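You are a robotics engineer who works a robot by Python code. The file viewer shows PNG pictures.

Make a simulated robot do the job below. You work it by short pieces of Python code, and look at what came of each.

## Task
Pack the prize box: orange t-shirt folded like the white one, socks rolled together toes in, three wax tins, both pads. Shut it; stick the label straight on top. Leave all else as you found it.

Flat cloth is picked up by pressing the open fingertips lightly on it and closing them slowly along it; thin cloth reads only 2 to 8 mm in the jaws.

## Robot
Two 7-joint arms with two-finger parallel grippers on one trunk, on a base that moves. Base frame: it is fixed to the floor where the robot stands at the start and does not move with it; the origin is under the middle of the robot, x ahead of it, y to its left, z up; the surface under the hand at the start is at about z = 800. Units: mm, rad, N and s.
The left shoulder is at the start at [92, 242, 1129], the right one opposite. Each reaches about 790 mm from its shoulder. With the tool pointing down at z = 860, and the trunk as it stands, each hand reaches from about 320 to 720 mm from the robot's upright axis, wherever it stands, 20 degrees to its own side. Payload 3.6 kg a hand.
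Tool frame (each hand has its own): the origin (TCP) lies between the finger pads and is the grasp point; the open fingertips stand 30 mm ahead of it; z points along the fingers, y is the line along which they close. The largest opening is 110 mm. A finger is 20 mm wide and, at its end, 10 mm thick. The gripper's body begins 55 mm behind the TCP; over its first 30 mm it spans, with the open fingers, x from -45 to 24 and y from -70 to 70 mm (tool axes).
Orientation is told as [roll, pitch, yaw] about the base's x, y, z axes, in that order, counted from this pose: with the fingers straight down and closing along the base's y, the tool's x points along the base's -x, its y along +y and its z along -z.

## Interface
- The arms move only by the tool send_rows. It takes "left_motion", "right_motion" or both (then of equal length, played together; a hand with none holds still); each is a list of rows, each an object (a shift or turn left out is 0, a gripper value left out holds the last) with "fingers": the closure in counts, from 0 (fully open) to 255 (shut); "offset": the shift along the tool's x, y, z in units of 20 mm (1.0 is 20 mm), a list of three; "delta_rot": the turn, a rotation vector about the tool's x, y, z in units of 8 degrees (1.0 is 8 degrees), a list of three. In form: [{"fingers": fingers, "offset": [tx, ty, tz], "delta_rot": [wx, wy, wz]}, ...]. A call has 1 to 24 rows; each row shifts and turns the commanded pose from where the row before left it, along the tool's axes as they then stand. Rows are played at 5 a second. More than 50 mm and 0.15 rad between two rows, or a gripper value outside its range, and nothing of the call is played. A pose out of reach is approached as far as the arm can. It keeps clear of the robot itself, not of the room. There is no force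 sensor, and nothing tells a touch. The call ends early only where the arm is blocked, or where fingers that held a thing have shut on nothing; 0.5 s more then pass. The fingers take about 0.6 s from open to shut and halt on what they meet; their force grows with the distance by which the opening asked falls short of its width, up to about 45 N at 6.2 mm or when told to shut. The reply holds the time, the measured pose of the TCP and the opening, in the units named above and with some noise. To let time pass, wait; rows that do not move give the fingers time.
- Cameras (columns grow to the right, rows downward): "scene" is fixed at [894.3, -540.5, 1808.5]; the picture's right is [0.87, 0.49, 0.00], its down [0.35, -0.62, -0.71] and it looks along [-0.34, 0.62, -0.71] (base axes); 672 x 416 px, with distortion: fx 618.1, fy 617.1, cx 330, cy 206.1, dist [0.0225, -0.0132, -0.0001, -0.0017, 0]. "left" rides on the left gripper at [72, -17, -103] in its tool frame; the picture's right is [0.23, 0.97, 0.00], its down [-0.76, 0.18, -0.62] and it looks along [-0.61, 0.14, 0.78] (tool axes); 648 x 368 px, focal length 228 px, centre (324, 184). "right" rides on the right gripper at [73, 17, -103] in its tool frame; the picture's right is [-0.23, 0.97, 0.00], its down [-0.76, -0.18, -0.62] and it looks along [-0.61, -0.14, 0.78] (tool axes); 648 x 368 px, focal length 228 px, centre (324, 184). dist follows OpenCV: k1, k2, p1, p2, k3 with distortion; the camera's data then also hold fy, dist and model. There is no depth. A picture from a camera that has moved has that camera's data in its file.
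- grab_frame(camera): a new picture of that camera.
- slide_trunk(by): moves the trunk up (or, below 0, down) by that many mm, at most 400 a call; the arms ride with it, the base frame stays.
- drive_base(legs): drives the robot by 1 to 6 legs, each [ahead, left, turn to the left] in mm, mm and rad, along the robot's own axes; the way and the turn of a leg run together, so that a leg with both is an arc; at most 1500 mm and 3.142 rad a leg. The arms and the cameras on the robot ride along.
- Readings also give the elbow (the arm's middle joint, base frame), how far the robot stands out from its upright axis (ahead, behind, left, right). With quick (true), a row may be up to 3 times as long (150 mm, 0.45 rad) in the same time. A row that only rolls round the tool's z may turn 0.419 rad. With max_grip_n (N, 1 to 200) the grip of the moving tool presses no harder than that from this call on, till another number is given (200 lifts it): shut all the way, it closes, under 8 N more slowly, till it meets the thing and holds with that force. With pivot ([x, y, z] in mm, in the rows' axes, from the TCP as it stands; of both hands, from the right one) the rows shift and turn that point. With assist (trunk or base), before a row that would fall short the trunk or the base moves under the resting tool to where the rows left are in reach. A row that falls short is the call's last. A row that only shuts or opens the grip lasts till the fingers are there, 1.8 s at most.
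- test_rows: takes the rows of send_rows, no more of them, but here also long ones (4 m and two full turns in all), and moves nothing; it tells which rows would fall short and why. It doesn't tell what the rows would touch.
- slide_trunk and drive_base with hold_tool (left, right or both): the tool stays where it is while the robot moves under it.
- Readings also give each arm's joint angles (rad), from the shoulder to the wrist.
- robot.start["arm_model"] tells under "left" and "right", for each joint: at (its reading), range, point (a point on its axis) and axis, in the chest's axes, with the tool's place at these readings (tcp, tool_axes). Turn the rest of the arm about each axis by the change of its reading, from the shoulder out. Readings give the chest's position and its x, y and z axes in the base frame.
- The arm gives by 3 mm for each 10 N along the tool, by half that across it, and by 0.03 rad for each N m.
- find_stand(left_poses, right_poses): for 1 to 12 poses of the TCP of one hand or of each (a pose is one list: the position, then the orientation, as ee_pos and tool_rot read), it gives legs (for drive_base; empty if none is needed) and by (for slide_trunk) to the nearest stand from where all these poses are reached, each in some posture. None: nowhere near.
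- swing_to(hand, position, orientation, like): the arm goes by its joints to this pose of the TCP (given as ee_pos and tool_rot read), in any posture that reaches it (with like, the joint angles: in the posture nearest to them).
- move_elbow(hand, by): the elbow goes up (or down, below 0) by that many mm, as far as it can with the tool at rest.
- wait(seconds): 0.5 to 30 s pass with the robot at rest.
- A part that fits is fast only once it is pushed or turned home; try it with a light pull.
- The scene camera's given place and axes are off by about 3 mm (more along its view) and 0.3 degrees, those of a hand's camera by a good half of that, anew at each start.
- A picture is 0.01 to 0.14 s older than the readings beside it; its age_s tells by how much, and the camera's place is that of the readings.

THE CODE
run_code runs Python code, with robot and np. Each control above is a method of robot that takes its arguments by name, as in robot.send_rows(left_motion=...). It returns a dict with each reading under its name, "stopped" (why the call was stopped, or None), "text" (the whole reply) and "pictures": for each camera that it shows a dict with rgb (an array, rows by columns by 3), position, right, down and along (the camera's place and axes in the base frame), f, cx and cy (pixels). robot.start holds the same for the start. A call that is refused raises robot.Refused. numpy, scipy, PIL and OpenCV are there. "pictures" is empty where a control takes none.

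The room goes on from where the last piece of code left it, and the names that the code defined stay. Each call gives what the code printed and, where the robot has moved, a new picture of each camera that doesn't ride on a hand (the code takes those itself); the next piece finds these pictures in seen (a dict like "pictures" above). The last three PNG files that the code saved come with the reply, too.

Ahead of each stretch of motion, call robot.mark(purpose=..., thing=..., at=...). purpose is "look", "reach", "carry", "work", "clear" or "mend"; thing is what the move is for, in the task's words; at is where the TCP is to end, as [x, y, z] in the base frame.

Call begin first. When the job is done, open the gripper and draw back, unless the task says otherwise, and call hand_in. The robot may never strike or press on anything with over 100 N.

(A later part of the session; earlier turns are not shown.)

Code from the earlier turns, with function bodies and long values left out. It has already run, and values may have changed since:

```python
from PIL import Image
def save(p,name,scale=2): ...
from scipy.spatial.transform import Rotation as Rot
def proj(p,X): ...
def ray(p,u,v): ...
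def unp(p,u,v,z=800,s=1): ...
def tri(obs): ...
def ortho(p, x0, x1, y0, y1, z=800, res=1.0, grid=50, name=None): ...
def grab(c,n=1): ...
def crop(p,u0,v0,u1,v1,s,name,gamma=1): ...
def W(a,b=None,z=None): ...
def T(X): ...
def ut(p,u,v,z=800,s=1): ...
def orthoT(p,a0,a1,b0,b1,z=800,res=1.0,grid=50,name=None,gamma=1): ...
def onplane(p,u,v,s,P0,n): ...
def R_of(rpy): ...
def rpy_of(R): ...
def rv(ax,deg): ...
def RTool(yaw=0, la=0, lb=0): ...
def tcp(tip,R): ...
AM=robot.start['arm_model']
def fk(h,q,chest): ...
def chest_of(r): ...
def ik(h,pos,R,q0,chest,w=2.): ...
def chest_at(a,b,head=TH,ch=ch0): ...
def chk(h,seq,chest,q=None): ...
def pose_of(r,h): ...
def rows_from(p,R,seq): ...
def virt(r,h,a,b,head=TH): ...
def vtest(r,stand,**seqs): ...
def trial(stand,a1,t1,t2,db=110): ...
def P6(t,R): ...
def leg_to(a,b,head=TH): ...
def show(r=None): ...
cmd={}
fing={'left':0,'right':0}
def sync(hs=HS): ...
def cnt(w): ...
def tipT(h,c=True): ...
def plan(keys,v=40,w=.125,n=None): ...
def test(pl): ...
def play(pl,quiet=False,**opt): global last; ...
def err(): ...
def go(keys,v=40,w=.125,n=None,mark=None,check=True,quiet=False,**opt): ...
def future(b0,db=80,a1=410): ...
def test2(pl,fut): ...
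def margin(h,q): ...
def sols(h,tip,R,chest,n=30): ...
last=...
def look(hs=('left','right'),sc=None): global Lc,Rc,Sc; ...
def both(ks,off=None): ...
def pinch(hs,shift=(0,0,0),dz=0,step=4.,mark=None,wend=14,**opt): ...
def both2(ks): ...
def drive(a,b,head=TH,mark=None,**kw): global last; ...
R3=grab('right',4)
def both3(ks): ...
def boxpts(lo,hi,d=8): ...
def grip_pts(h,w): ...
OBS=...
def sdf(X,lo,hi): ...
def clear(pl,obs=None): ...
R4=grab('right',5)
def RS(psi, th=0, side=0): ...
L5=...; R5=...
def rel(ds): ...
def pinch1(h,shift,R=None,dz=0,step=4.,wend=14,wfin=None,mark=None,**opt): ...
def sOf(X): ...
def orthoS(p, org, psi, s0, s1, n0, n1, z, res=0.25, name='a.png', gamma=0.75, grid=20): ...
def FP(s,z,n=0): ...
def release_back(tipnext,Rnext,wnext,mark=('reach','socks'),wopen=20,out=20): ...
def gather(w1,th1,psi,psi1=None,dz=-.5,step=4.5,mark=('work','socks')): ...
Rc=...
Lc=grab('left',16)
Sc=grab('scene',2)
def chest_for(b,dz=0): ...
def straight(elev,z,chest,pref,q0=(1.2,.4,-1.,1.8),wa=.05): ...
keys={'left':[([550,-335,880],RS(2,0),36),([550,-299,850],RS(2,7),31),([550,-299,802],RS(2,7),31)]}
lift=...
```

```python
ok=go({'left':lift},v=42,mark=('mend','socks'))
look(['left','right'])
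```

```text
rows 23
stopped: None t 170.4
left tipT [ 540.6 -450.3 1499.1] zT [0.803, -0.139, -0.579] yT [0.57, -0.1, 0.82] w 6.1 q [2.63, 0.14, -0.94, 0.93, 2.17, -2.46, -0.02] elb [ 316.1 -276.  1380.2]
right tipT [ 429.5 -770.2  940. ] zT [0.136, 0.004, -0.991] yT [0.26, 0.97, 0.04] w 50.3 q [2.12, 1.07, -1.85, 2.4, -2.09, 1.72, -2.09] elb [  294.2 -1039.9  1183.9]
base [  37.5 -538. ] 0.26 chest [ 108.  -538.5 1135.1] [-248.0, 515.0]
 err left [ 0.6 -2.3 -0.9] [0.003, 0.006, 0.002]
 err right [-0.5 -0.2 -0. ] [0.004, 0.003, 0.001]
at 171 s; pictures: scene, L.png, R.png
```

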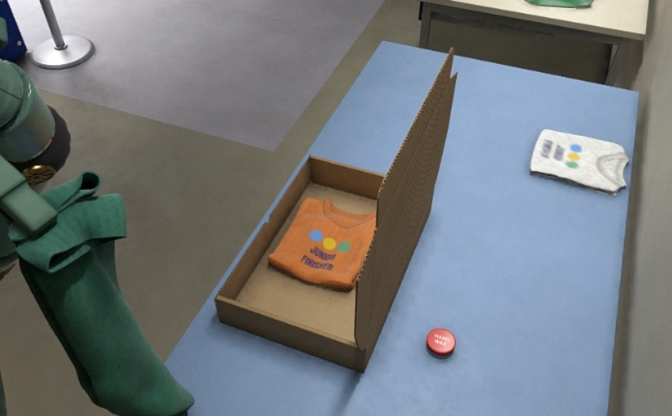

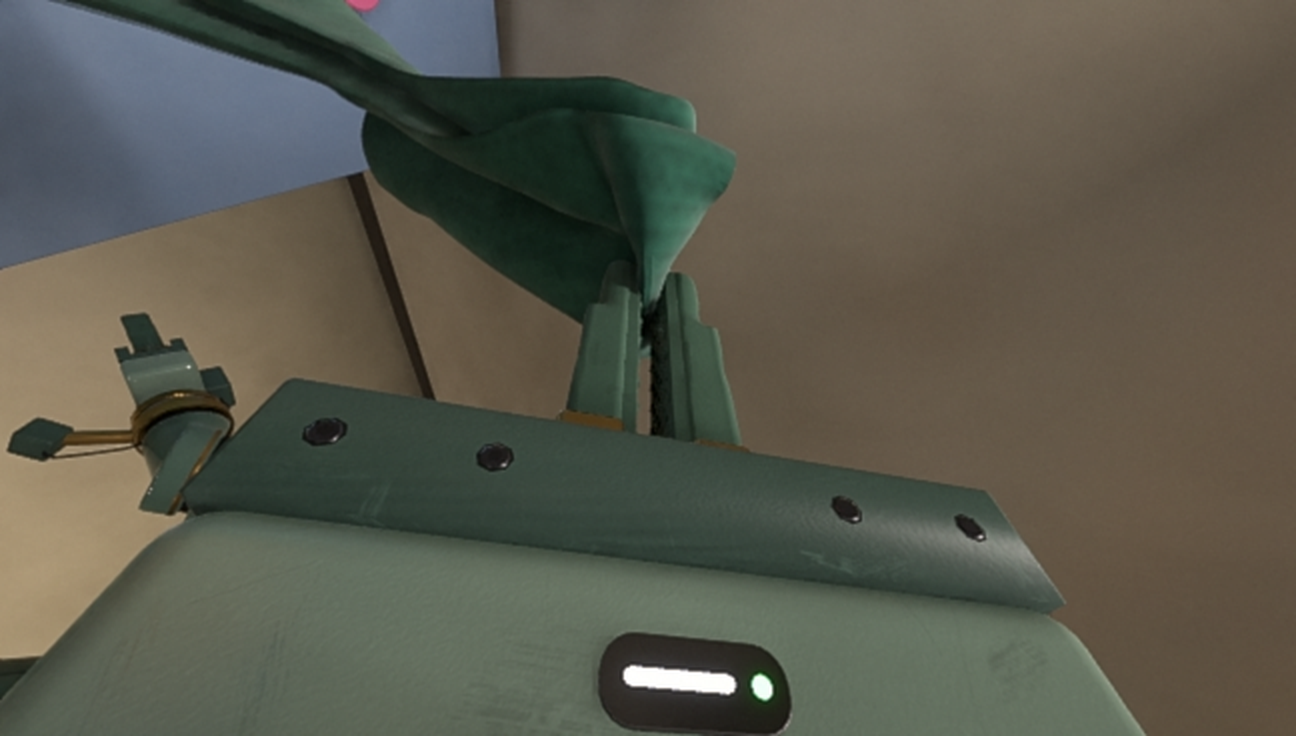

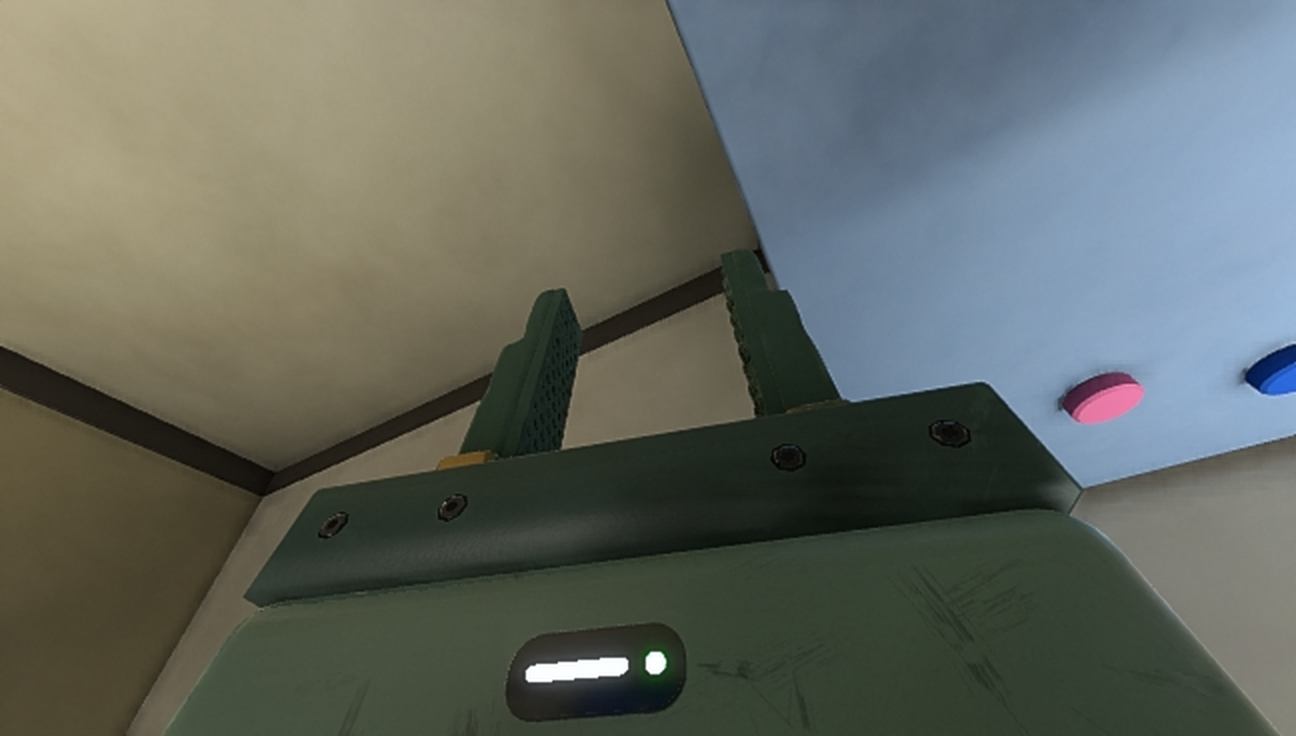

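```python
drive(37,-325,mark=('carry','socks',W([540,-240,1515])))
look(['left','right'])
crop(Sc,0,0,400,416,2,'c.png',1.4)
```

```text
stopped: None t 173.5
left tipT [ 541.  -233.3 1499.9] zT [0.804, -0.143, -0.578] yT [0.57, -0.1, 0.82] w 6.1 q [2.63, 0.14, -0.94, 0.93, 2.17, -2.46, -0.02] elb [ 318.   -59.7 1379.9]
right tipT [ 429.4 -553.7  940.1] zT [0.14, -0.0, -0.99] yT [0.26, 0.97, 0.04] w 50.3 q [2.12, 1.06, -1.86, 2.4, -2.1, 1.72, -2.09] elb [ 293.2 -822.2 1185. ]
base [  36.2 -316.8] -0.43 chest [ 108.3 -320.4 1135.2] [-248.0, 515.0]
at 174 s; pictures: scene, L.png, R.png, c.png
```

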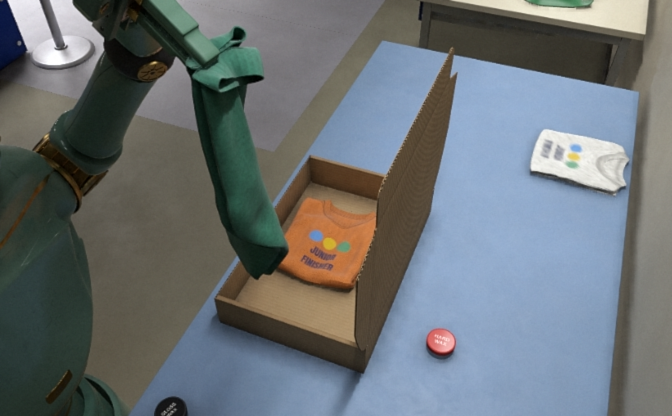

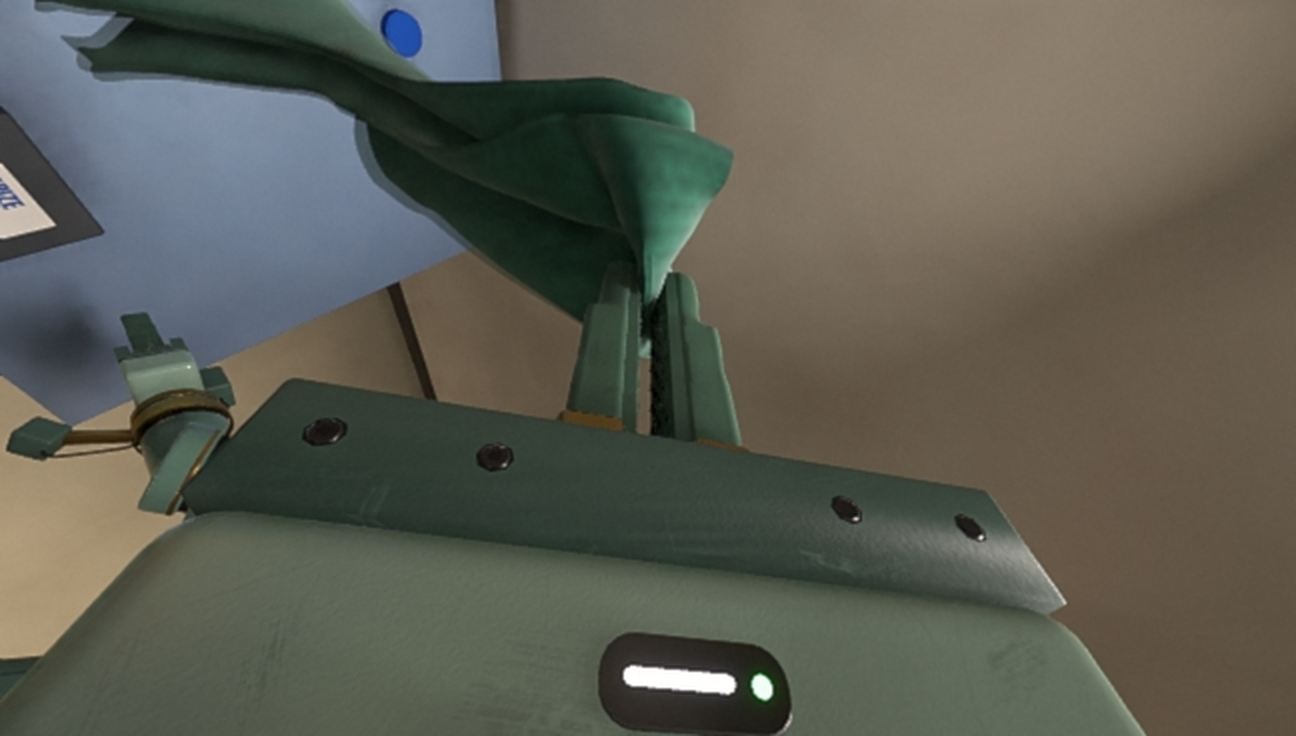

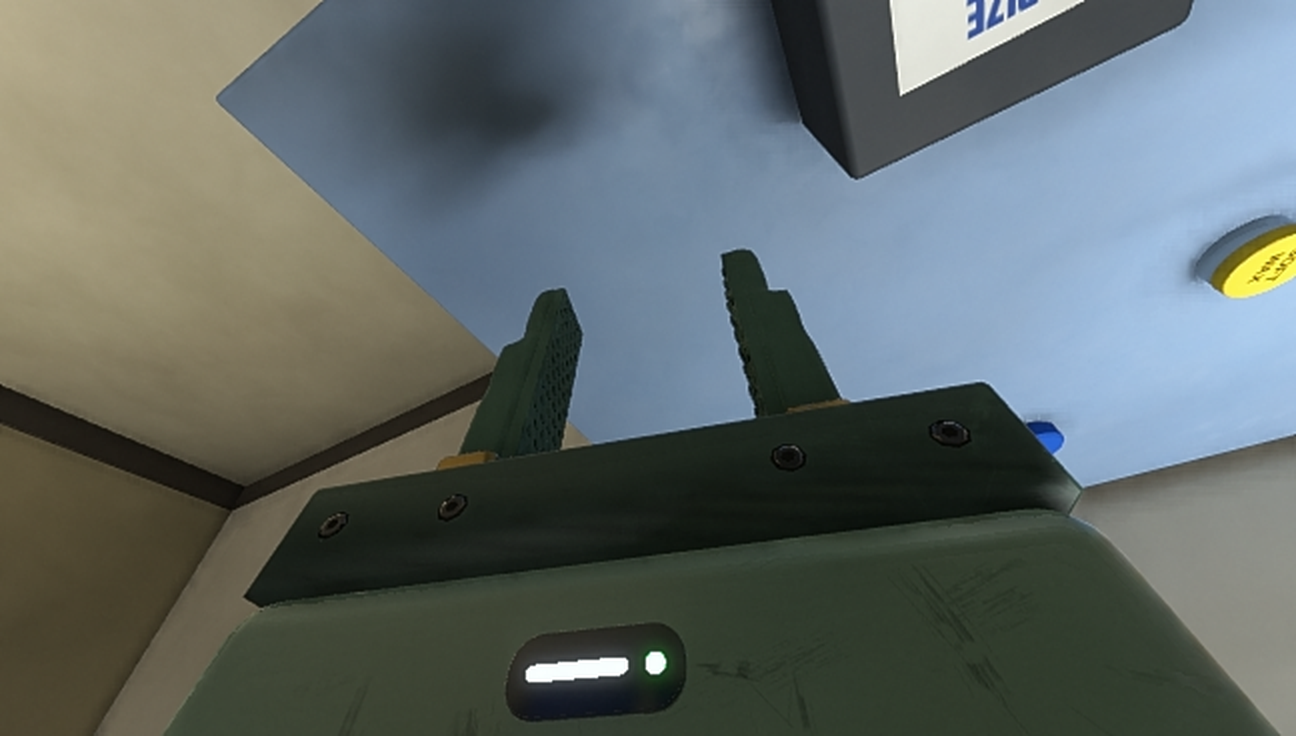

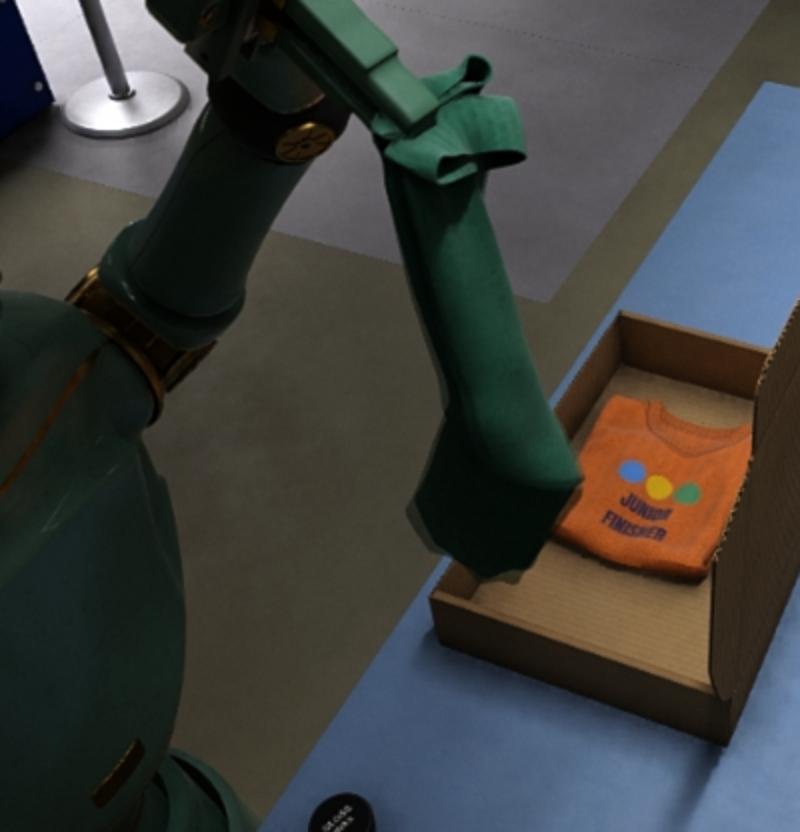

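```python
import time
time.sleep(2.5)
look(['left'])
crop(Sc,130,10,340,300,4,'c.png',1.9)
crop(Lc,0,0,400,200,3,'d.png',1.5)
```

```text
at 177 s; pictures: L.png, c.png, d.png
```

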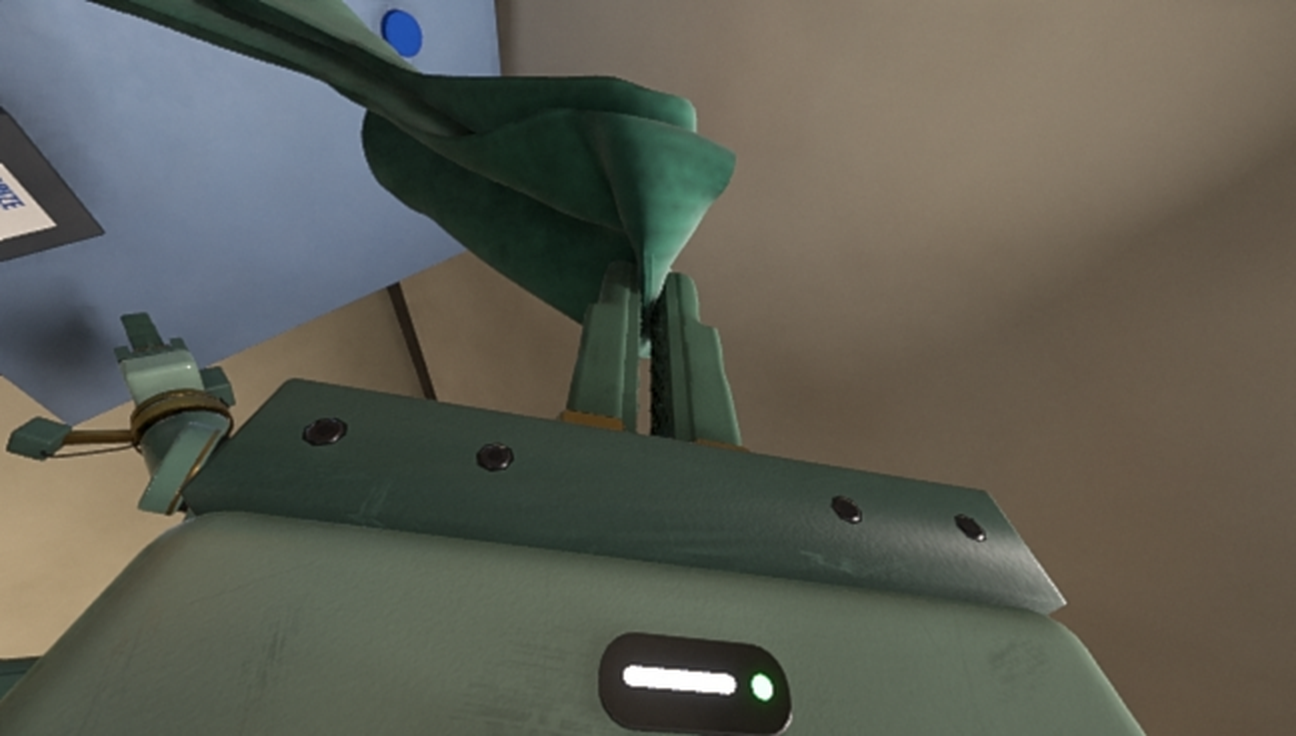

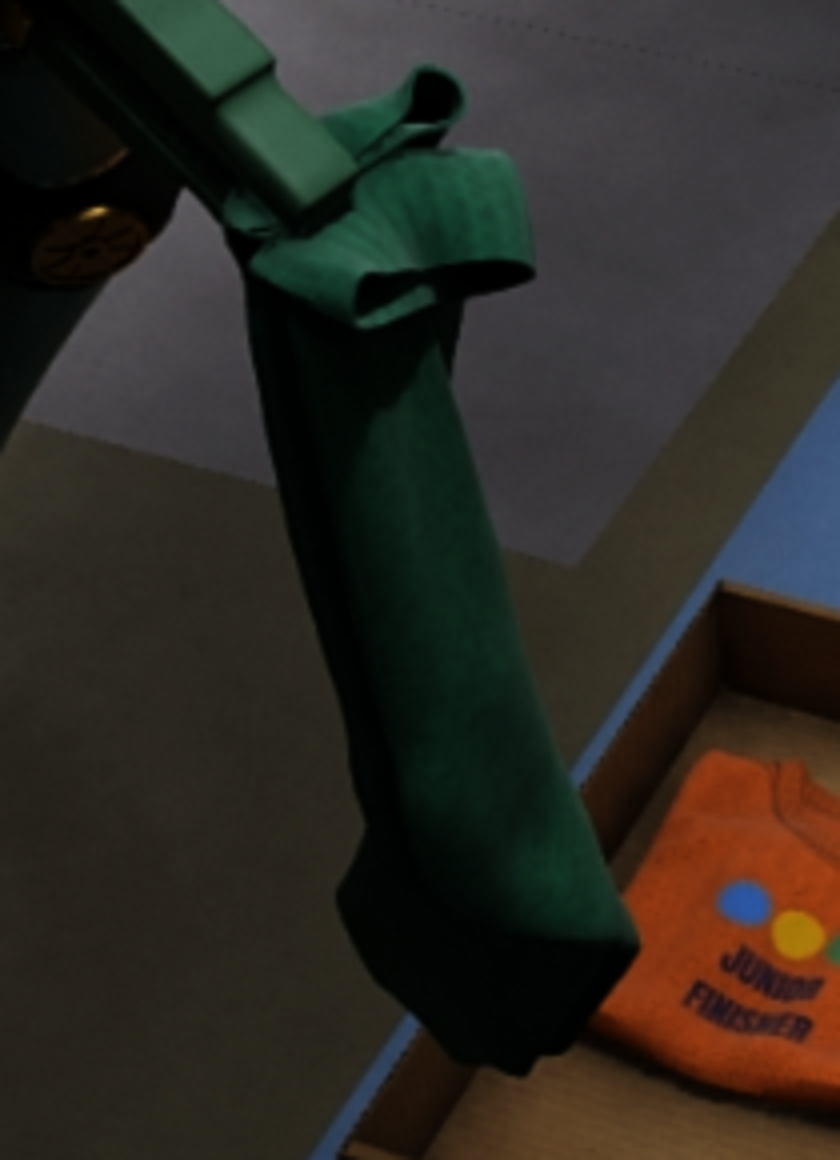

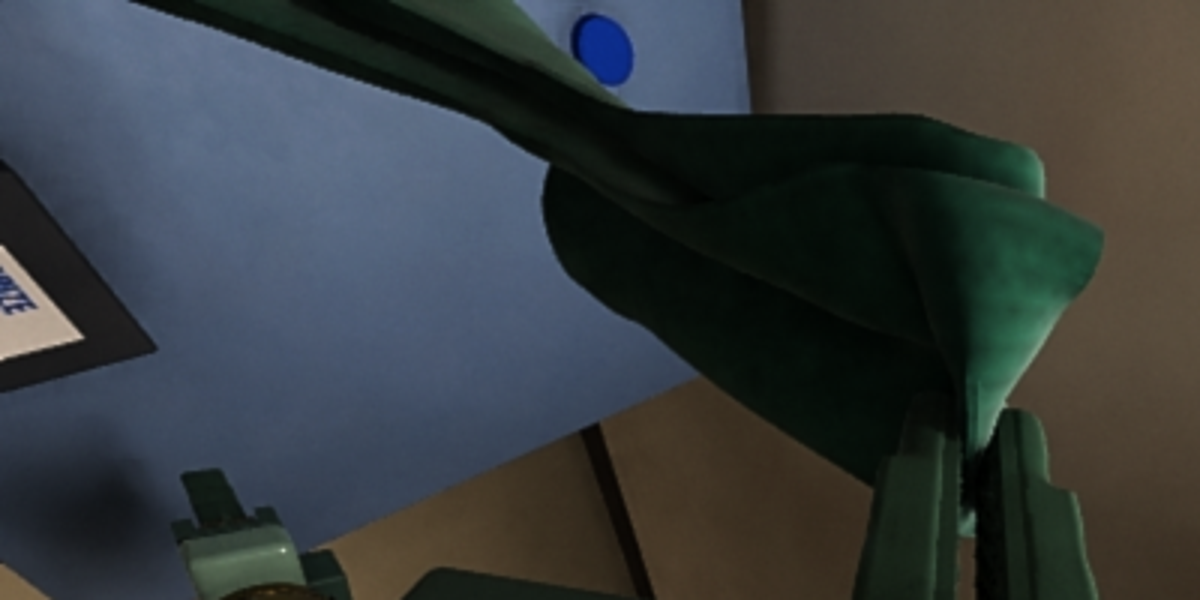

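```python
ims=[grab('scene',1) for i in range(1)]
Sc=grab('scene',6); Lc=grab('left',4)
crop(Sc,180,150,320,300,7,'c.png',0.55)
crop(Lc,0,0,300,140,4,'d.png',0.7)
```

```text
at 177 s; pictures: c.png, d.png
```

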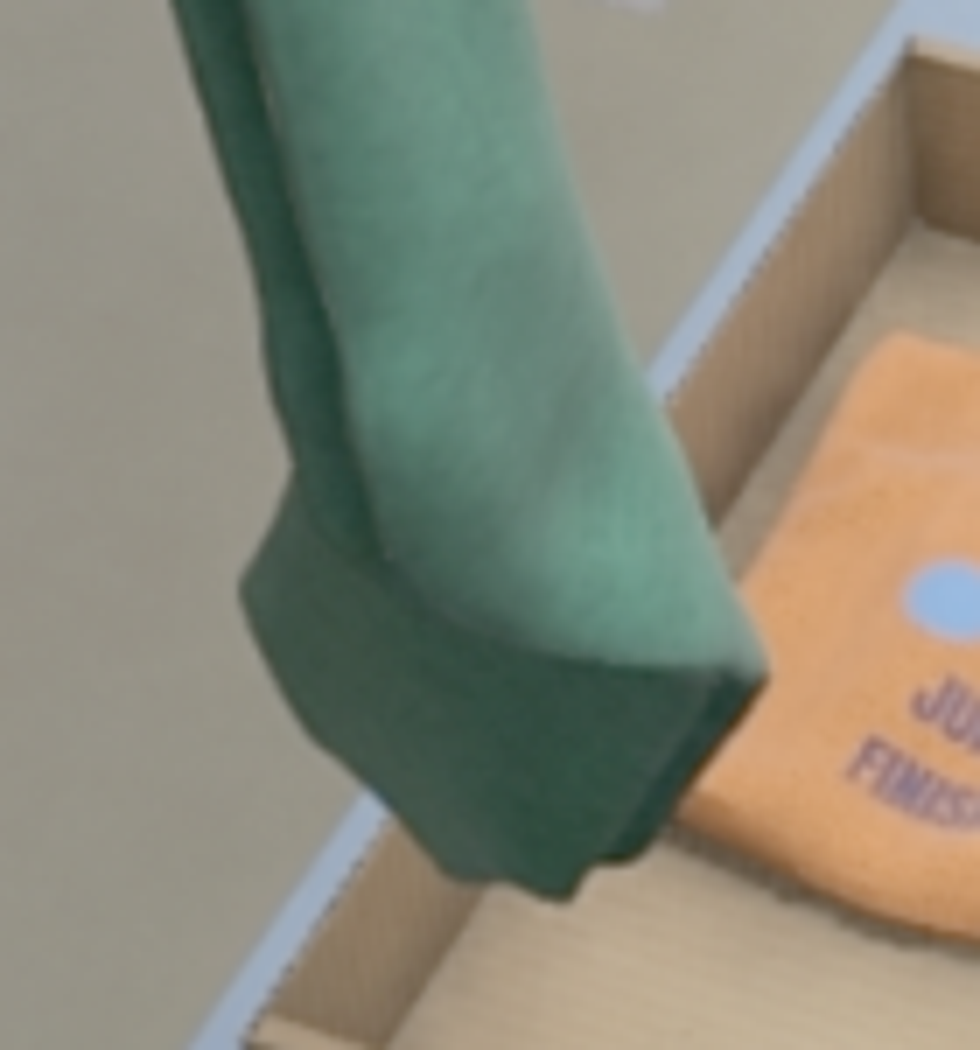

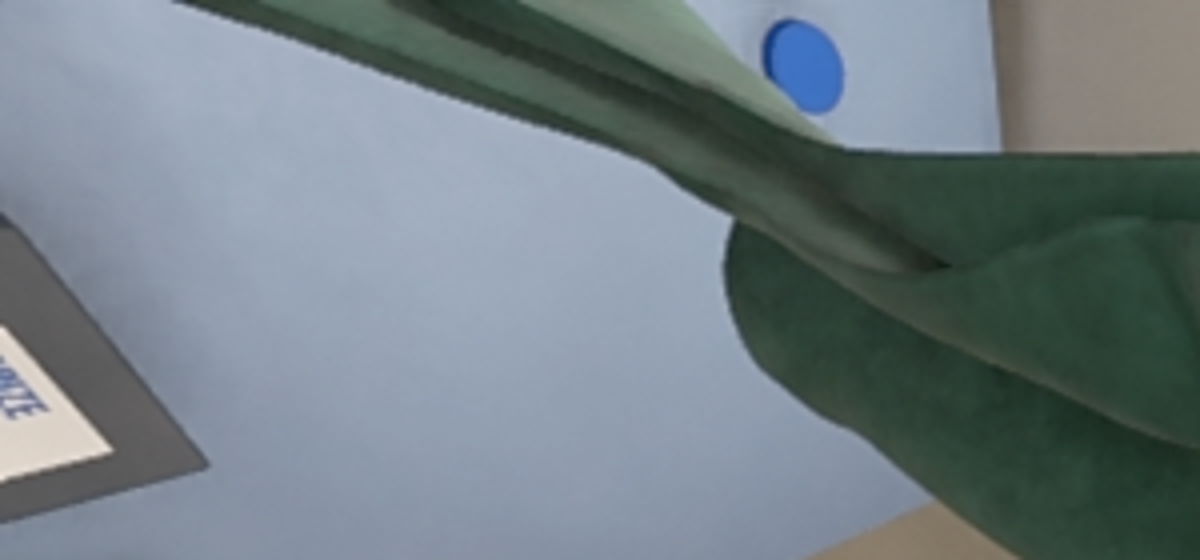

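```python
def rayT(p,u,v):
    d=ray(p,u,v); return T(p['position']),T(d)
def at_a(p,u,v,a):
    o,d=rayT(p,u,v); return o+d*(a-o[0])/d[0]
def at_b(p,u,v,b):
    o,d=rayT(p,u,v); return o+d*(b-o[1])/d[1]
pts={'heel':(765,675),'lft':(240,590),'notch':(295,465),'instep2':(385,550),'toe1':(445,878),'toe2':(565,900),'toe3':(635,858),'k':(305,735)}
for k,(u,v) in pts.items():
    uu,vv=180+u/7,150+v/7
    print(k,[at_a(Sc,uu,vv,a).round() for a in (500,520,540,560)])
print(T(Sc['position']))
```

```text
heel [array([ 500.,  -37., 1025.]), array([ 520.,  -74., 1074.]), array([ 540., -112., 1122.]), array([ 560., -150., 1171.])]
lft [array([ 500., -228., 1250.]), array([ 520., -254., 1285.]), array([ 540., -279., 1319.]), array([ 560., -305., 1354.])]
notch [array([ 500., -206., 1261.]), array([ 520., -233., 1295.]), array([ 540., -260., 1328.]), array([ 560., -287., 1362.])]
instep2 [array([ 500., -183., 1216.]), array([ 520., -212., 1253.]), array([ 540., -240., 1289.]), array([ 560., -269., 1326.])]
toe1 [array([ 500., -181., 1115.]), array([ 520., -209., 1158.]), array([ 540., -238., 1201.]), array([ 560., -267., 1244.])]
toe2 [array([ 500., -137., 1057.]), array([ 520., -169., 1103.]), array([ 540., -200., 1150.]), array([ 560., -231., 1196.])]
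toe3 [array([ 500., -106., 1035.]), array([ 520., -139., 1083.]), array([ 540., -172., 1131.]), array([ 560., -206., 1179.])]
k [array([ 500., -217., 1200.]), array([ 520., -244., 1238.]), array([ 540., -270., 1275.]), array([ 560., -297., 1313.])]
[ 822.9 -644.  1808.5]
at 177 s; pictures: none, as the robot has not moved
```

```python
ch=chest_of(last)
print(np.array(AM['right']['range']).round(2).tolist())
for e in (10,20,30):
  for z in (1100,1150,1200):
    for pref in ((520,-330),(520,-220)):
        q,t,u,el,wr,y=straight(e,z,ch,np.array(pref),wa=.3)
        print(e,z,pref,'q',q[:4].round(2),'tip',t.round(),'u',u.round(2).tolist(),'az',round(np.degrees(np.arctan2(u[1],u[0]))),'elb',el.round(),'wr',wr.round(),'y',y.round(2).tolist())
```

```text
[[-1.15, 2.97], [-0.4, 2.57], [-2.57, 2.57], [0.03, 2.51], [-2.86, 2.86], [-2.86, 2.86], [-3.0, 3.0]]
10 1100 (520, -330) q [ 1.2  0.9 -1.1  2.2] tip [ 520. -330. 1100.] u [0.35, 0.92, 0.17] az 69 elb [ 313. -788. 1021.] wr [ 442. -532. 1062.] y [-0.23, 0.27, -0.94]
10 1100 (520, -220) q [ 1.3  0.6 -1.3  2. ] tip [ 520. -220. 1100.] u [0.22, 0.96, 0.17] az 77 elb [ 383. -704. 1021.] wr [ 473. -431. 1062.] y [-0.28, 0.23, -0.93]
10 1150 (520, -330) q [ 1.4  0.9 -1.2  2.2] tip [ 520. -330. 1150.] u [0.32, 0.93, 0.17] az 71 elb [ 328. -793. 1066.] wr [ 449. -535. 1112.] y [-0.08, 0.21, -0.97]
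10 1150 (520, -220) q [ 1.5  0.6 -1.3  2. ] tip [ 520. -220. 1150.] u [0.19, 0.97, 0.17] az 79 elb [ 397. -707. 1066.] wr [ 479. -433. 1112.] y [-0.13, 0.2, -0.97]
10 1200 (520, -330) q [ 1.6  0.9 -1.3  2.2] tip [ 520. -330. 1200.] u [0.31, 0.93, 0.17] az 72 elb [ 335. -795. 1111.] wr [ 452. -536. 1162.] y [0.08, 0.16, -0.98]
10 1200 (520, -220) q [ 1.7  0.6 -1.4  2. ] tip [ 520. -220. 1200.] u [0.17, 0.97, 0.17] az 80 elb [ 404. -707. 1112.] wr [ 482. -433. 1162.] y [0.02, 0.17, -0.98]
20 1100 (520, -330) q [ 0.8  0.7 -0.8  2.2] tip [ 520. -330. 1100.] u [0.41, 0.84, 0.34] az 64 elb [ 286. -753.  941.] wr [ 429. -516. 1025.] y [-0.36, 0.49, -0.79]
20 1100 (520, -220) q [ 1.   0.4 -1.1  2. ] tip [ 520. -220. 1100.] u [0.29, 0.9, 0.34] az 72 elb [ 350. -673.  942.] wr [ 457. -417. 1025.] y [-0.45, 0.44, -0.78]
20 1150 (520, -330) q [ 1.   0.8 -0.9  2.2] tip [ 520. -330. 1150.] u [0.35, 0.87, 0.34] az 68 elb [ 315. -766.  986.] wr [ 443. -522. 1075.] y [-0.21, 0.43, -0.88]
20 1150 (520, -220) q [ 1.2  0.5 -1.1  2. ] tip [ 520. -220. 1150.] u [0.23, 0.91, 0.34] az 76 elb [ 378. -681.  987.] wr [ 470. -421. 1075.] y [-0.31, 0.4, -0.86]
20 1200 (520, -330) q [ 1.2  0.8 -1.   2.2] tip [ 520. -330. 1200.] u [0.31, 0.89, 0.34] az 71 elb [ 336. -773. 1031.] wr [ 452. -525. 1125.] y [-0.06, 0.38, -0.92]
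20 1200 (520, -220) q [ 1.4  0.5 -1.1  2. ] tip [ 520. -220. 1200.] u [0.19, 0.92, 0.34] az 79 elb [ 398. -685. 1033.] wr [ 479. -423. 1125.] y [-0.17, 0.37, -0.91]
30 1100 (520, -330) q [ 0.5  0.5 -0.7  2.2] tip [ 520. -330. 1100.] u [0.51, 0.7, 0.5] az 54 elb [ 240. -684.  866.] wr [ 408. -484.  990.] y [-0.46, 0.71, -0.53]
30 1100 (520, -220) q [ 0.7  0.2 -0.8  2. ] tip [ 520. -220. 1100.] u [0.42, 0.76, 0.5] az 61 elb [ 288. -608.  867.] wr [ 428. -387.  990.] y [-0.6, 0.64, -0.48]
30 1150 (520, -330) q [ 0.8  0.6 -0.7  2.2] tip [ 520. -330. 1150.] u [0.41, 0.76, 0.5] az 62 elb [ 289. -715.  911.] wr [ 431. -498. 1040.] y [-0.34, 0.64, -0.69]
30 1150 (520, -220) q [ 0.9  0.3 -0.9  2. ] tip [ 520. -220. 1150.] u [0.31, 0.81, 0.5] az 69 elb [ 340. -632.  913.] wr [ 452. -398. 1040.] y [-0.48, 0.59, -0.65]
30 1200 (520, -330) q [ 1.   0.6 -0.8  2.2] tip [ 520. -330. 1200.] u [0.33, 0.8, 0.5] az 67 elb [ 324. -731.  956.] wr [ 447. -506. 1090.] y [-0.21, 0.58, -0.79]
30 1200 (520, -220) q [ 1.1  0.3 -0.9  2. ] tip [ 520. -220. 1200.] u [0.23, 0.83, 0.5] az 74 elb [ 375. -643.  958.] wr [ 469. -403. 1090.] y [-0.35, 0.55, -0.76]
at 177 s; pictures: none, as the robot has not moved
```

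```python
def spinq(q4,gam,j6=0.0,ch=None,h='right'):
    """joint vector with j5=j7 so that tool y stands at angle gam from straight down (about tool z)"""
    ch=ch or chest_of(last)
    P_,R_,_=fk(h,np.r_[q4,0,0,0],ch); z=R_[:,2]; d=np.array([0,0,-1.]); d=d-z*(d@z); d/=np.linalg.norm(d)
    g0=np.arctan2(np.cross(d,R_[:,1])@z,d@R_[:,1])
    s=gam-g0
    return np.r_[q4,s*2.86/5.86,j6,s*3/5.86],g0
q,t,u,el,wr,y=straight(20,1150,ch,np.array((530,-345)),wa=.3)
qpre,g0=spinq(q[:4],-1.5*np.pi,0.04)
P_,R_,pts=fk('right',qpre,ch)
print(qpre.round(2),g0,T(P_+30*R_[:,2]),'x',T(R_[:,0]).round(2).tolist(),'y',T(R_[:,1]).round(2).tolist(),'z',T(R_[:,2]).round(2).tolist())
print('cam',T(P_+R_@np.array([73,17,-103])),T(R_@np.array([-.61,-.14,.78])).round(2).tolist())
print([k for k in last.keys()])
q0=np.array(last['right joints']) if 'right joints' in last else None
print(OBS)
```

```text
[ 1.   0.8 -0.9  2.2 -2.5  0.  -2.6] 0.3669894296789109 [ 534.4 -344.6 1143.7] x [0.11, 0.29, -0.95] y [-0.91, 0.42, 0.02] z [0.41, 0.86, 0.31]
cam [ 473.1 -430.1 1033.1] [0.38, 0.43, 0.82]
['stopped', 'text', 'time', 'left_ee_pos', 'left_tool_rot', 'left_width', 'left_joint angles', 'left_elbow', 'right_ee_pos', 'right_tool_rot', 'right_width', 'right_joint angles', 'right_elbow', 'trunk travel left (down, up)', 'robot x, y, heading', 'stands out', 'chest position', 'chest axes', 'pictures']
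{'front': ([364, -85, 800], [368, 355, 874]), 'back': ([655, -85, 800], [660, 355, 874]), 'rwall': ([364, -85, 800], [660, -73, 874]), 'lwall': ([364, 343, 800], [660, 355, 874]), 'lid': ([650, -145, 874], [660, 420, 1235]), 'disp': ([335, -457, 800], [470, -346, 876]), 'ytin': ([670, -240, 800], [730, -180, 825]), 'ktin': ([357, -315, 800], [415, -257, 825])}
at 177 s; pictures: none, as the robot has not moved
```

```python
def swing_check(h,q1,w=60,n=20):
    q0=np.array(last[h+'_joint angles']); ch=chest_of(last); seq=[]
    for s in np.linspace(0,1,n+1):
        P_,R_,pts=fk(h,q0+s*(q1-q0),ch); seq.append((P_,R_,cnt(w)))
        if int(round(s*n))%4==0: print(round(s,2),'tip',T(P_+30*R_[:,2]).round(),'z',T(R_[:,2]).round(2).tolist(),'wr',T(pts[5]).round(),'elb',T(pts[3]).round())
    clear({h:seq})
def swing(h,q1,mark=None):
    global last
    P_,R_,pts=fk(h,q1,chest_of(last))
    if mark: robot.mark(purpose=mark[0],thing=mark[1],at=[round(float(x),1) for x in P_])
    last=robot.swing_to(hand=h,position=[float(x) for x in P_],orientation=[float(x) for x in rpy_of(R_)],like=[float(x) for x in q1])
    sync([h]); show()
swing_check('right',qpre)
```

```text
0.0 tip [ 429. -554.  940.] z [0.14, -0.0, -0.99] wr [ 398. -554. 1158.] elb [ 293. -822. 1185.]
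0.2 tip [ 481. -475.  948.] z [0.33, 0.29, -0.9] wr [ 409. -539. 1146.] elb [ 314. -812. 1154.]
0.4 tip [ 513. -399.  981.] z [0.43, 0.59, -0.69] wr [ 419. -528. 1132.] elb [ 328. -802. 1116.]
0.6 tip [ 529. -346. 1033.] z [0.46, 0.8, -0.38] wr [ 428. -522. 1117.] elb [ 332. -792. 1074.]
0.8 tip [ 536. -327. 1093.] z [0.45, 0.89, -0.02] wr [ 437. -524. 1098.] elb [ 326. -782. 1030.]
1.0 tip [ 534. -345. 1144.] z [0.41, 0.86, 0.31] wr [ 445. -533. 1075.] elb [ 308. -772.  986.]
 clear right {}
at 177 s; pictures: none, as the robot has not moved
```

```python
swing('right',qpre,mark=('reach','socks (toes)'))
time.sleep(1.0)
look(['right'])
Rc=grab('right',4); Sc=grab('scene',4)
crop(Rc,0,0,648,368,2,'R.png',0.7)
crop(Sc,100,0,400,416,2,'c.png',0.6)
```

```text
Traceback (most recent call last):
  File "code87", line 1, in <module>
    swing('right',qpre,mark=('reach','socks (toes)'))
    ~~~~~^^^^^^^^^^^^^^^^^^^^^^^^^^^^^^^^^^^^^^^^^^^^
  File "code86", line 11, in swing
    last=robot.swing_to(hand=h,position=[float(x) for x in P_],orientation=[float(x) for x in rpy_of(R_)],like=[float(x) for x in q1])
Refused: it found no way there; nothing moved
at 177 s; pictures: scene
```

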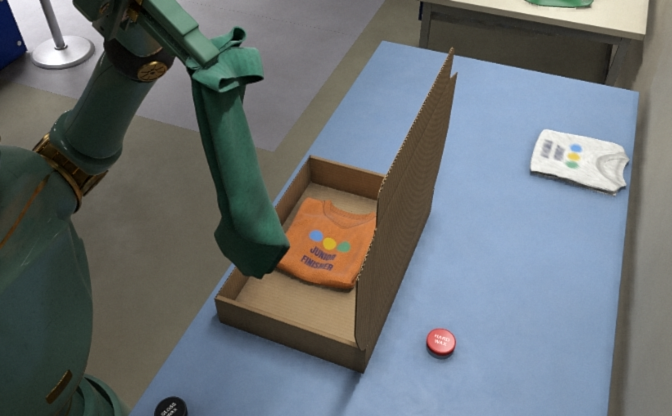

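```python
P_,R_,pts=fk('right',qpre,ch)
print(rpy_of(R_), Rot.from_matrix(R_of(rpy_of(R_)).T@R_).magnitude())
def jseq(h,q1,n,f=None,q0=None):
    q0=np.array(last[h+'_joint angles']) if q0 is None else q0; ch=chest_of(last)
    return [fk(h,q0+s*(q1-q0),ch)[:2]+(f,) for s in np.linspace(0,1,n+1)[1:]]
seq=jseq('right',qpre,12)
print(test({'right':seq}))
roll=[(P_,R_@rv([0,0,1],a),None) for a in np.linspace(0,600,13)[1:]]
print(robot.test_rows(right_motion=rows_from(*cmd['right'],seq+roll))['text'])
```

```text
[ 3.1 -1.3 -1.8] 8.053578755039875e-16
every row is in reach
right hand would fall short: row 21, 22, 23, 24 (row 21: the arm would meet the robot's body; short by 0.0 mm and 0.628 rad; another posture of the arm reaches the last pose; with assist the robot looks for a place from which the rows are in reach)
at 177 s; pictures: scene
```

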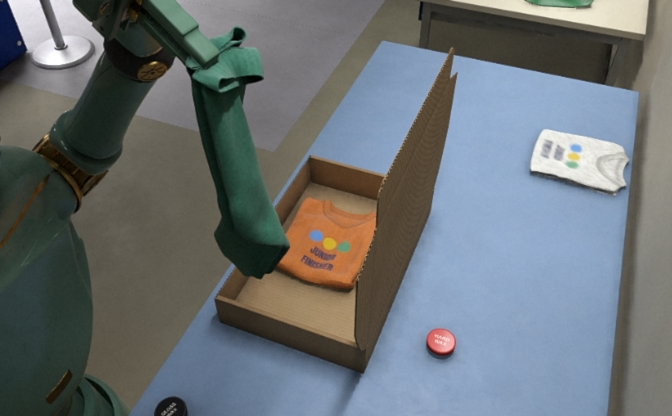

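```python
import re
def short(t):
    if 'every row is in reach' in t: return 'OK'
    m=re.search(r'\(row (\d+): ([^;]*); short by ([\d.]+) mm and ([\d.]+) rad',t)
    return m.groups() if m else t
def trial(e,z,pref,j6=0.04,tot=600,gam=-1.5*np.pi,mode='pure',na=8,nr=16):
    q,t,u,el,wr,y=straight(e,z,ch,np.array(pref),wa=.3)
    qp,g0=spinq(q[:4],gam,j6)
    s1=jseq('right',qp,na); P_,R_=s1[-1][:2]
    if mode=='pure':
        s2=[(P_,R_@rv([0,0,1],a),None) for a in np.linspace(0,tot,nr+1)[1:]]
    else:
        qe,_=spinq(q[:4],gam+np.radians(tot),j6); s2=jseq('right',qe,nr,q0=qp)
    try: r=short(robot.test_rows(right_motion=rows_from(*cmd['right'],s1+s2))['text'])
    except robot.Refused as ex: return str(ex)
    if isinstance(r,tuple): return (round((int(r[0])-na)*tot/nr-np.degrees(float(r[3]))),r[1],r[2])
    return r
for e in (0,10,20,30):
    for pref in ((530,-345),(530,-220),(600,-300),(680,-300)):
        print(e,pref,trial(e,1150,pref,tot=560),trial(e,1150,pref,j6=.25,tot=560,mode='j'))
```

```text
0 (530, -345) (421, 'joint 5, 7 at its end (1 is at the shoulder)', '1.0') OK
0 (530, -220) (413, "the arm would meet the robot's body", '0.0') (529, 'joint 7 at its end (1 is at the shoulder)', '11.0')
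0 (600, -300) (421, 'joint 2, 5, 7 at its end (1 is at the shoulder)', '1.0') (534, 'joint 2, 7 at its end (1 is at the shoulder)', '8.0')
0 (680, -300) (421, 'joint 2, 5, 7 at its end (1 is at the shoulder)', '1.0') (545, 'joint 2, 7 at its end (1 is at the shoulder)', '3.0')
10 (530, -345) (417, "the arm would meet the robot's body", '0.0') OK
10 (530, -220) (410, "the arm would meet the robot's body", '0.0') OK
10 (600, -300) (419, "the arm would meet the robot's body", '0.0') OK
10 (680, -300) (424, 'joint 2, 7 at its end (1 is at the shoulder)', '1.0') OK
20 (530, -345) (413, "the arm would meet the robot's body", '0.0') OK
20 (530, -220) (410, "the arm would meet the robot's body", '0.0') OK
20 (600, -300) (417, "the arm would meet the robot's body", '0.0') OK
20 (680, -300) (424, "the arm would meet the robot's body", '0.0') OK
30 (530, -345) (414, "the arm would meet the robot's body", '0.0') OK
30 (530, -220) (413, "the arm would meet the robot's body", '0.0') OK
30 (600, -300) (419, "the arm would meet the robot's body", '0.0') OK
30 (680, -300) (427, "the arm would meet the robot's body", '0.0') OK
at 177 s; pictures: scene
```

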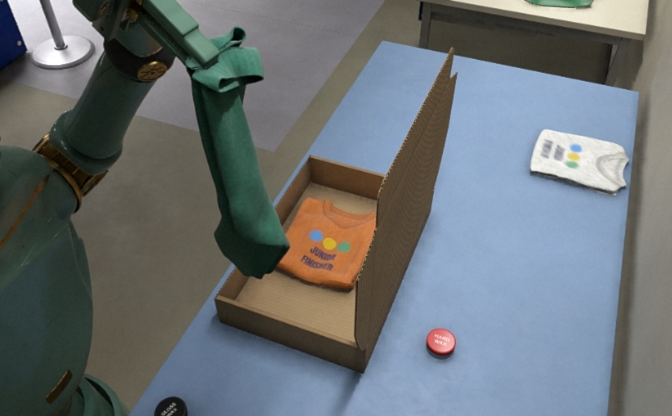

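```python
for nm in ('R3','R4','R5','L5'):
    p=globals()[nm]; print(nm,T(p['position']).round(),T(p['along']).round(2).tolist())
Image.fromarray(np.vstack([np.hstack([R3['rgb'],R4['rgb']]),np.hstack([R5['rgb'],L5['rgb']])])).save('c.png')
```

```text
R3 [ 296.  331. 1188.] [0.87, -0.13, -0.48]
R4 [ 335.  -25. 1094.] [0.79, -0.14, -0.6]
R5 [ 369. -697. 1094.] [0.79, -0.14, -0.6]
L5 [ 441. -421. 1102.] [0.67, 0.14, -0.73]
at 177 s; pictures: c.png
```

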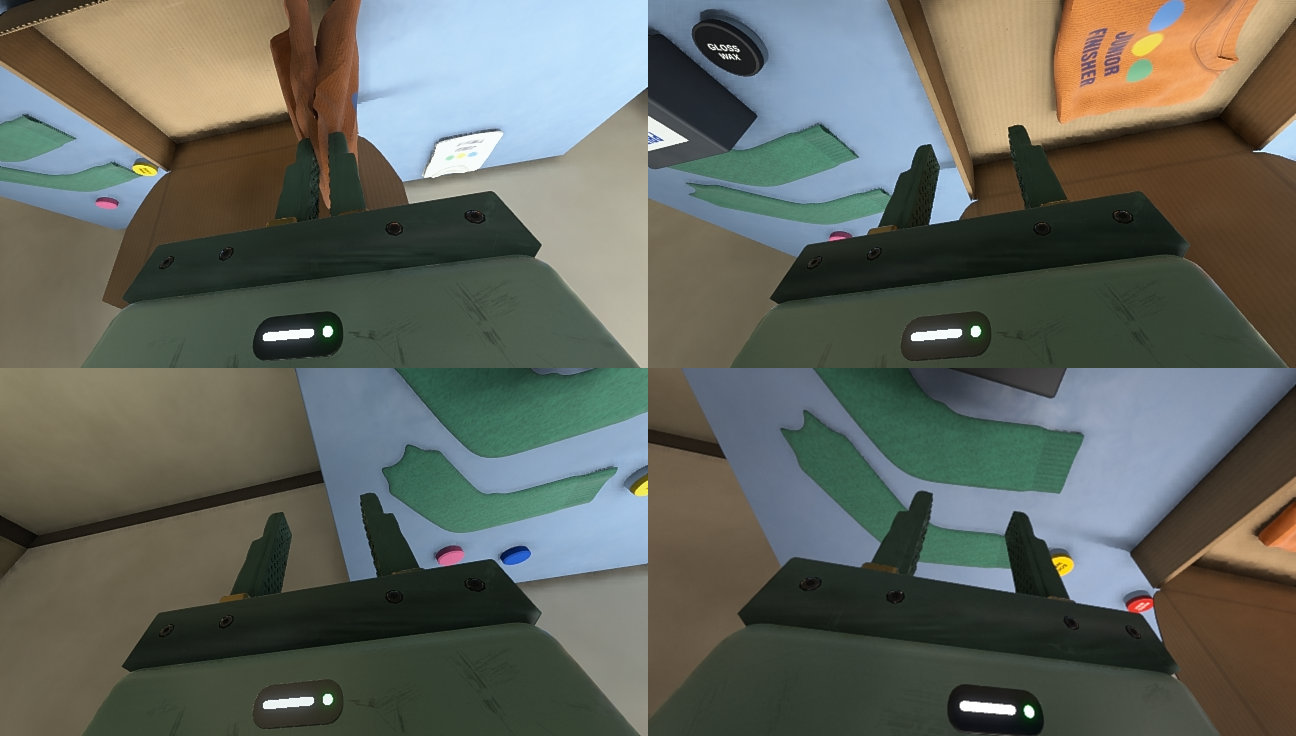

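```python
orthoT(R5,440,820,-700,-160,z=803,res=.6,grid=50,name='c.png',gamma=.8)
orthoT(L5,440,820,-700,-160,z=801,res=.6,grid=50,name='d.png',gamma=.8)
```

```text
at 177 s; pictures: c.png, d.png
```

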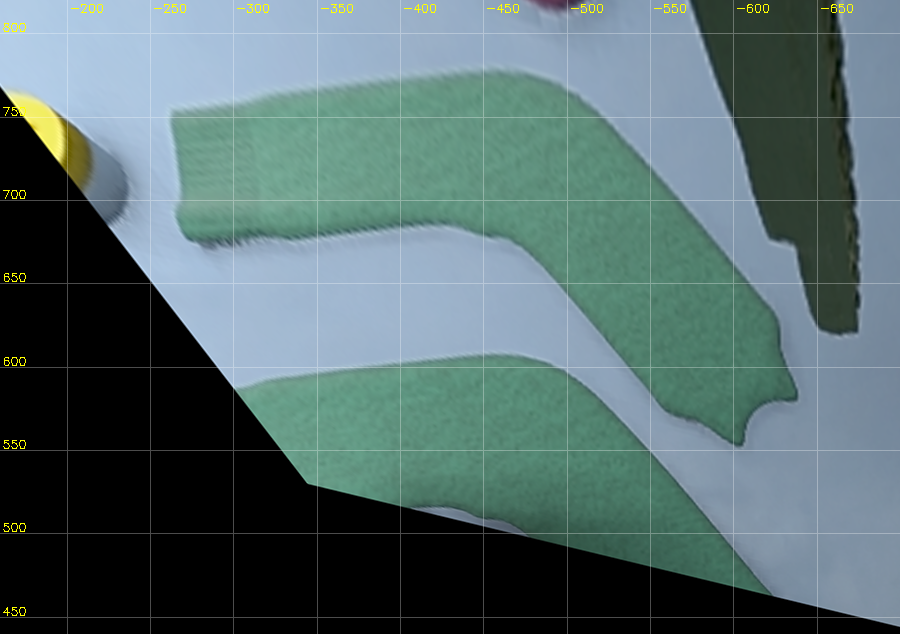

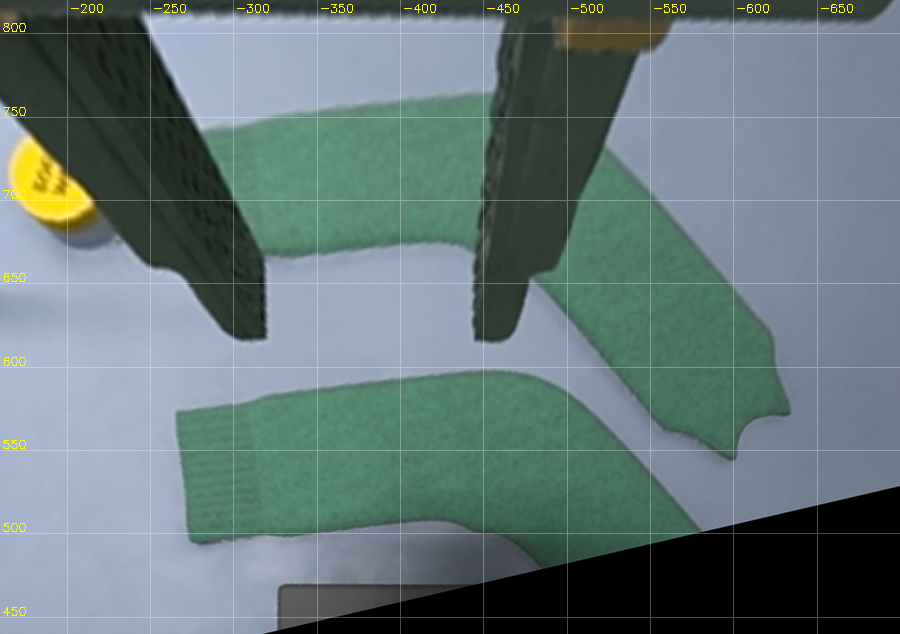

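```python
for j6 in (.06,.1,.15,.2,-.15):
    print(j6,[trial(e,1150,pref,j6=j6,tot=590,mode='j',na=6,nr=18) for e,pref in ((20,(530,-345)),(20,(530,-220)),(30,(550,-250)))])
q,t,u,el,wr,y=straight(20,1150,ch,np.array((530,-345)),wa=.3)
for g in np.linspace(-270,330,11):
    qq,_=spinq(q[:4],np.radians(g),.15); P_,R_,_p=fk('right',qq,ch); u=T(R_[:,2])
    print(round(g),qq[4:].round(2),T(P_+30*R_[:,2]).round(),'el',round(np.degrees(np.arcsin(u[2]))),'az',round(np.degrees(np.arctan2(u[1],u[0]))))
```

```text
0.06 [(550, 'joint 7 at its end (1 is at the shoulder)', '2.0'), (554, 'joint 7 at its end (1 is at the shoulder)', '3.0'), (571, "the arm would meet the robot's body", '1.0')]
0.1 ['OK', 'OK', (570, "the arm would meet the robot's body", '3.0')]
0.15 ['OK', 'OK', 'OK']
0.2 ['OK', 'OK', (565, "the arm would meet the robot's body", '7.0')]
-0.15 ['OK', 'OK', 'OK']
-270 [-2.5  0.1 -2.6] [ 545. -344. 1126.] el 13 az 62
-210 [-2.   0.1 -2.1] [ 533. -338. 1123.] el 13 az 66
-150 [-1.5  0.1 -1.5] [ 520. -333. 1126.] el 14 az 70
-90 [-0.9  0.1 -1. ] [ 509. -332. 1136.] el 16 az 72
-30 [-0.4  0.1 -0.5] [ 503. -335. 1149.] el 20 az 74
30 [0.1 0.1 0.1] [ 504. -340. 1162.] el 23 az 73
90 [0.6 0.1 0.6] [ 512. -348. 1172.] el 26 az 70
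150 [1.1 0.1 1.1] [ 524. -355. 1176.] el 27 az 66
210 [1.6 0.1 1.7] [ 537. -360. 1173.] el 27 az 62
270 [2.1 0.1 2.2] [ 548. -361. 1165.] el 24 az 59
330 [2.6 0.1 2.8] [ 555. -359. 1152.] el 21 az 58
at 177 s; pictures: scene
```

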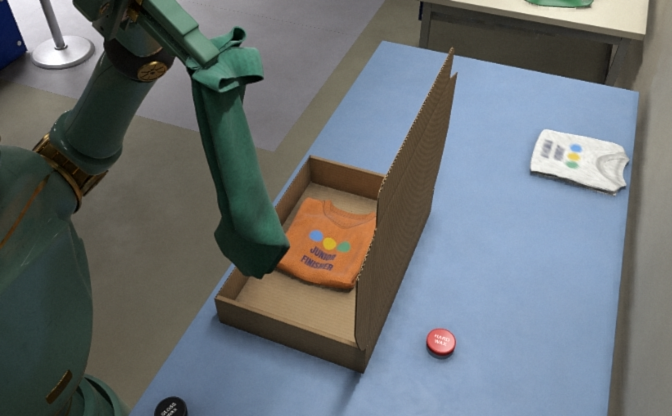

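```python
def ease(N,e=1.5):
    tt=np.arange(1,N+1).astype(float); e=min(e,N/3)
    return np.where(tt<e,tt**2/(2*e),np.where(tt>N-e,N-e-(N-tt)**2/(2*e),tt-e/2))/(N-e)
def jplan(h,q1,w1=None,q0=None,maxrot=.145,maxd=46):
    q0=np.array(last[h+'_joint angles']) if q0 is None else q0; ch=chest_of(last)
    P0,R0_,_=fk(h,q0,ch); dP=cmd[h][0]-P0; dR=Rot.from_matrix(R0_.T@cmd[h][1]).as_rotvec()
    f1=fing[h] if w1 is None else cnt(w1)
    for N in range(2,80):
        seq=[]
        for s in ease(N):
            P_,R_,_=fk(h,q0+s*(q1-q0),ch)
            seq.append((P_+(1-s)*dP,R_@Rot.from_rotvec((1-s)*dR).as_matrix(),fing[h]+s*(f1-fing[h])))
        rs=rows_from(*cmd[h],seq)
        if max(np.linalg.norm(r['offset']) for r in rs)*20<maxd and max(np.linalg.norm(r['delta_rot']) for r in rs)*np.radians(8)<maxrot: return seq
q,t,u,el,wr,y=straight(24,1150,ch,np.array((520,-350)),wa=.3)
qpre,g0=spinq(q[:4],-1.5*np.pi,0.15)
seq=jplan('right',qpre,70); print(len(seq),qpre.round(2)); clear({'right':seq}); tt=test({'right':seq}); print(tt)
if 'every row' in tt:
    robot.mark(purpose='reach',thing='socks (toes)',at=[round(float(x),1) for x in seq[-1][0]])
    play({'right':seq})
    Rc=grab('right',4); Sc=grab('scene',4)
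    crop(Rc,0,0,648,368,2,'R.png',0.7)
    crop(Sc,100,0,400,416,2,'c.png',0.6)
```

```text
18 [ 0.9  0.8 -0.8  2.2 -2.5  0.1 -2.6]
 clear right {}
every row is in reach
rows 18
stopped: None t 180.8
left tipT [ 541.1 -234.1 1499.7] zT [0.804, -0.142, -0.578] yT [0.57, -0.1, 0.82] w 6.1 q [2.63, 0.14, -0.94, 0.93, 2.17, -2.45, -0.02] elb [ 318.2  -58.6 1379.9]
right tipT [ 535.3 -348.4 1125.3] zT [0.47, 0.832, 0.294] yT [-0.88, 0.46, 0.09] w 70.4 q [0.9, 0.78, -0.82, 2.24, -2.79, 0.14, -2.37] elb [ 294.1 -766.9  963.9]
base [  36.2 -316.8] -0.43 chest [ 108.2 -321.  1135.7] [-248.0, 515.0]
 err left [ 0.1 -0.9 -0.2] [0.002, -0.0, -0.0]
 err right [ 0.3 -0.8 -0.5] [-0.002, 0.005, -0.004]
at 181 s; pictures: scene, R.png, c.png
```

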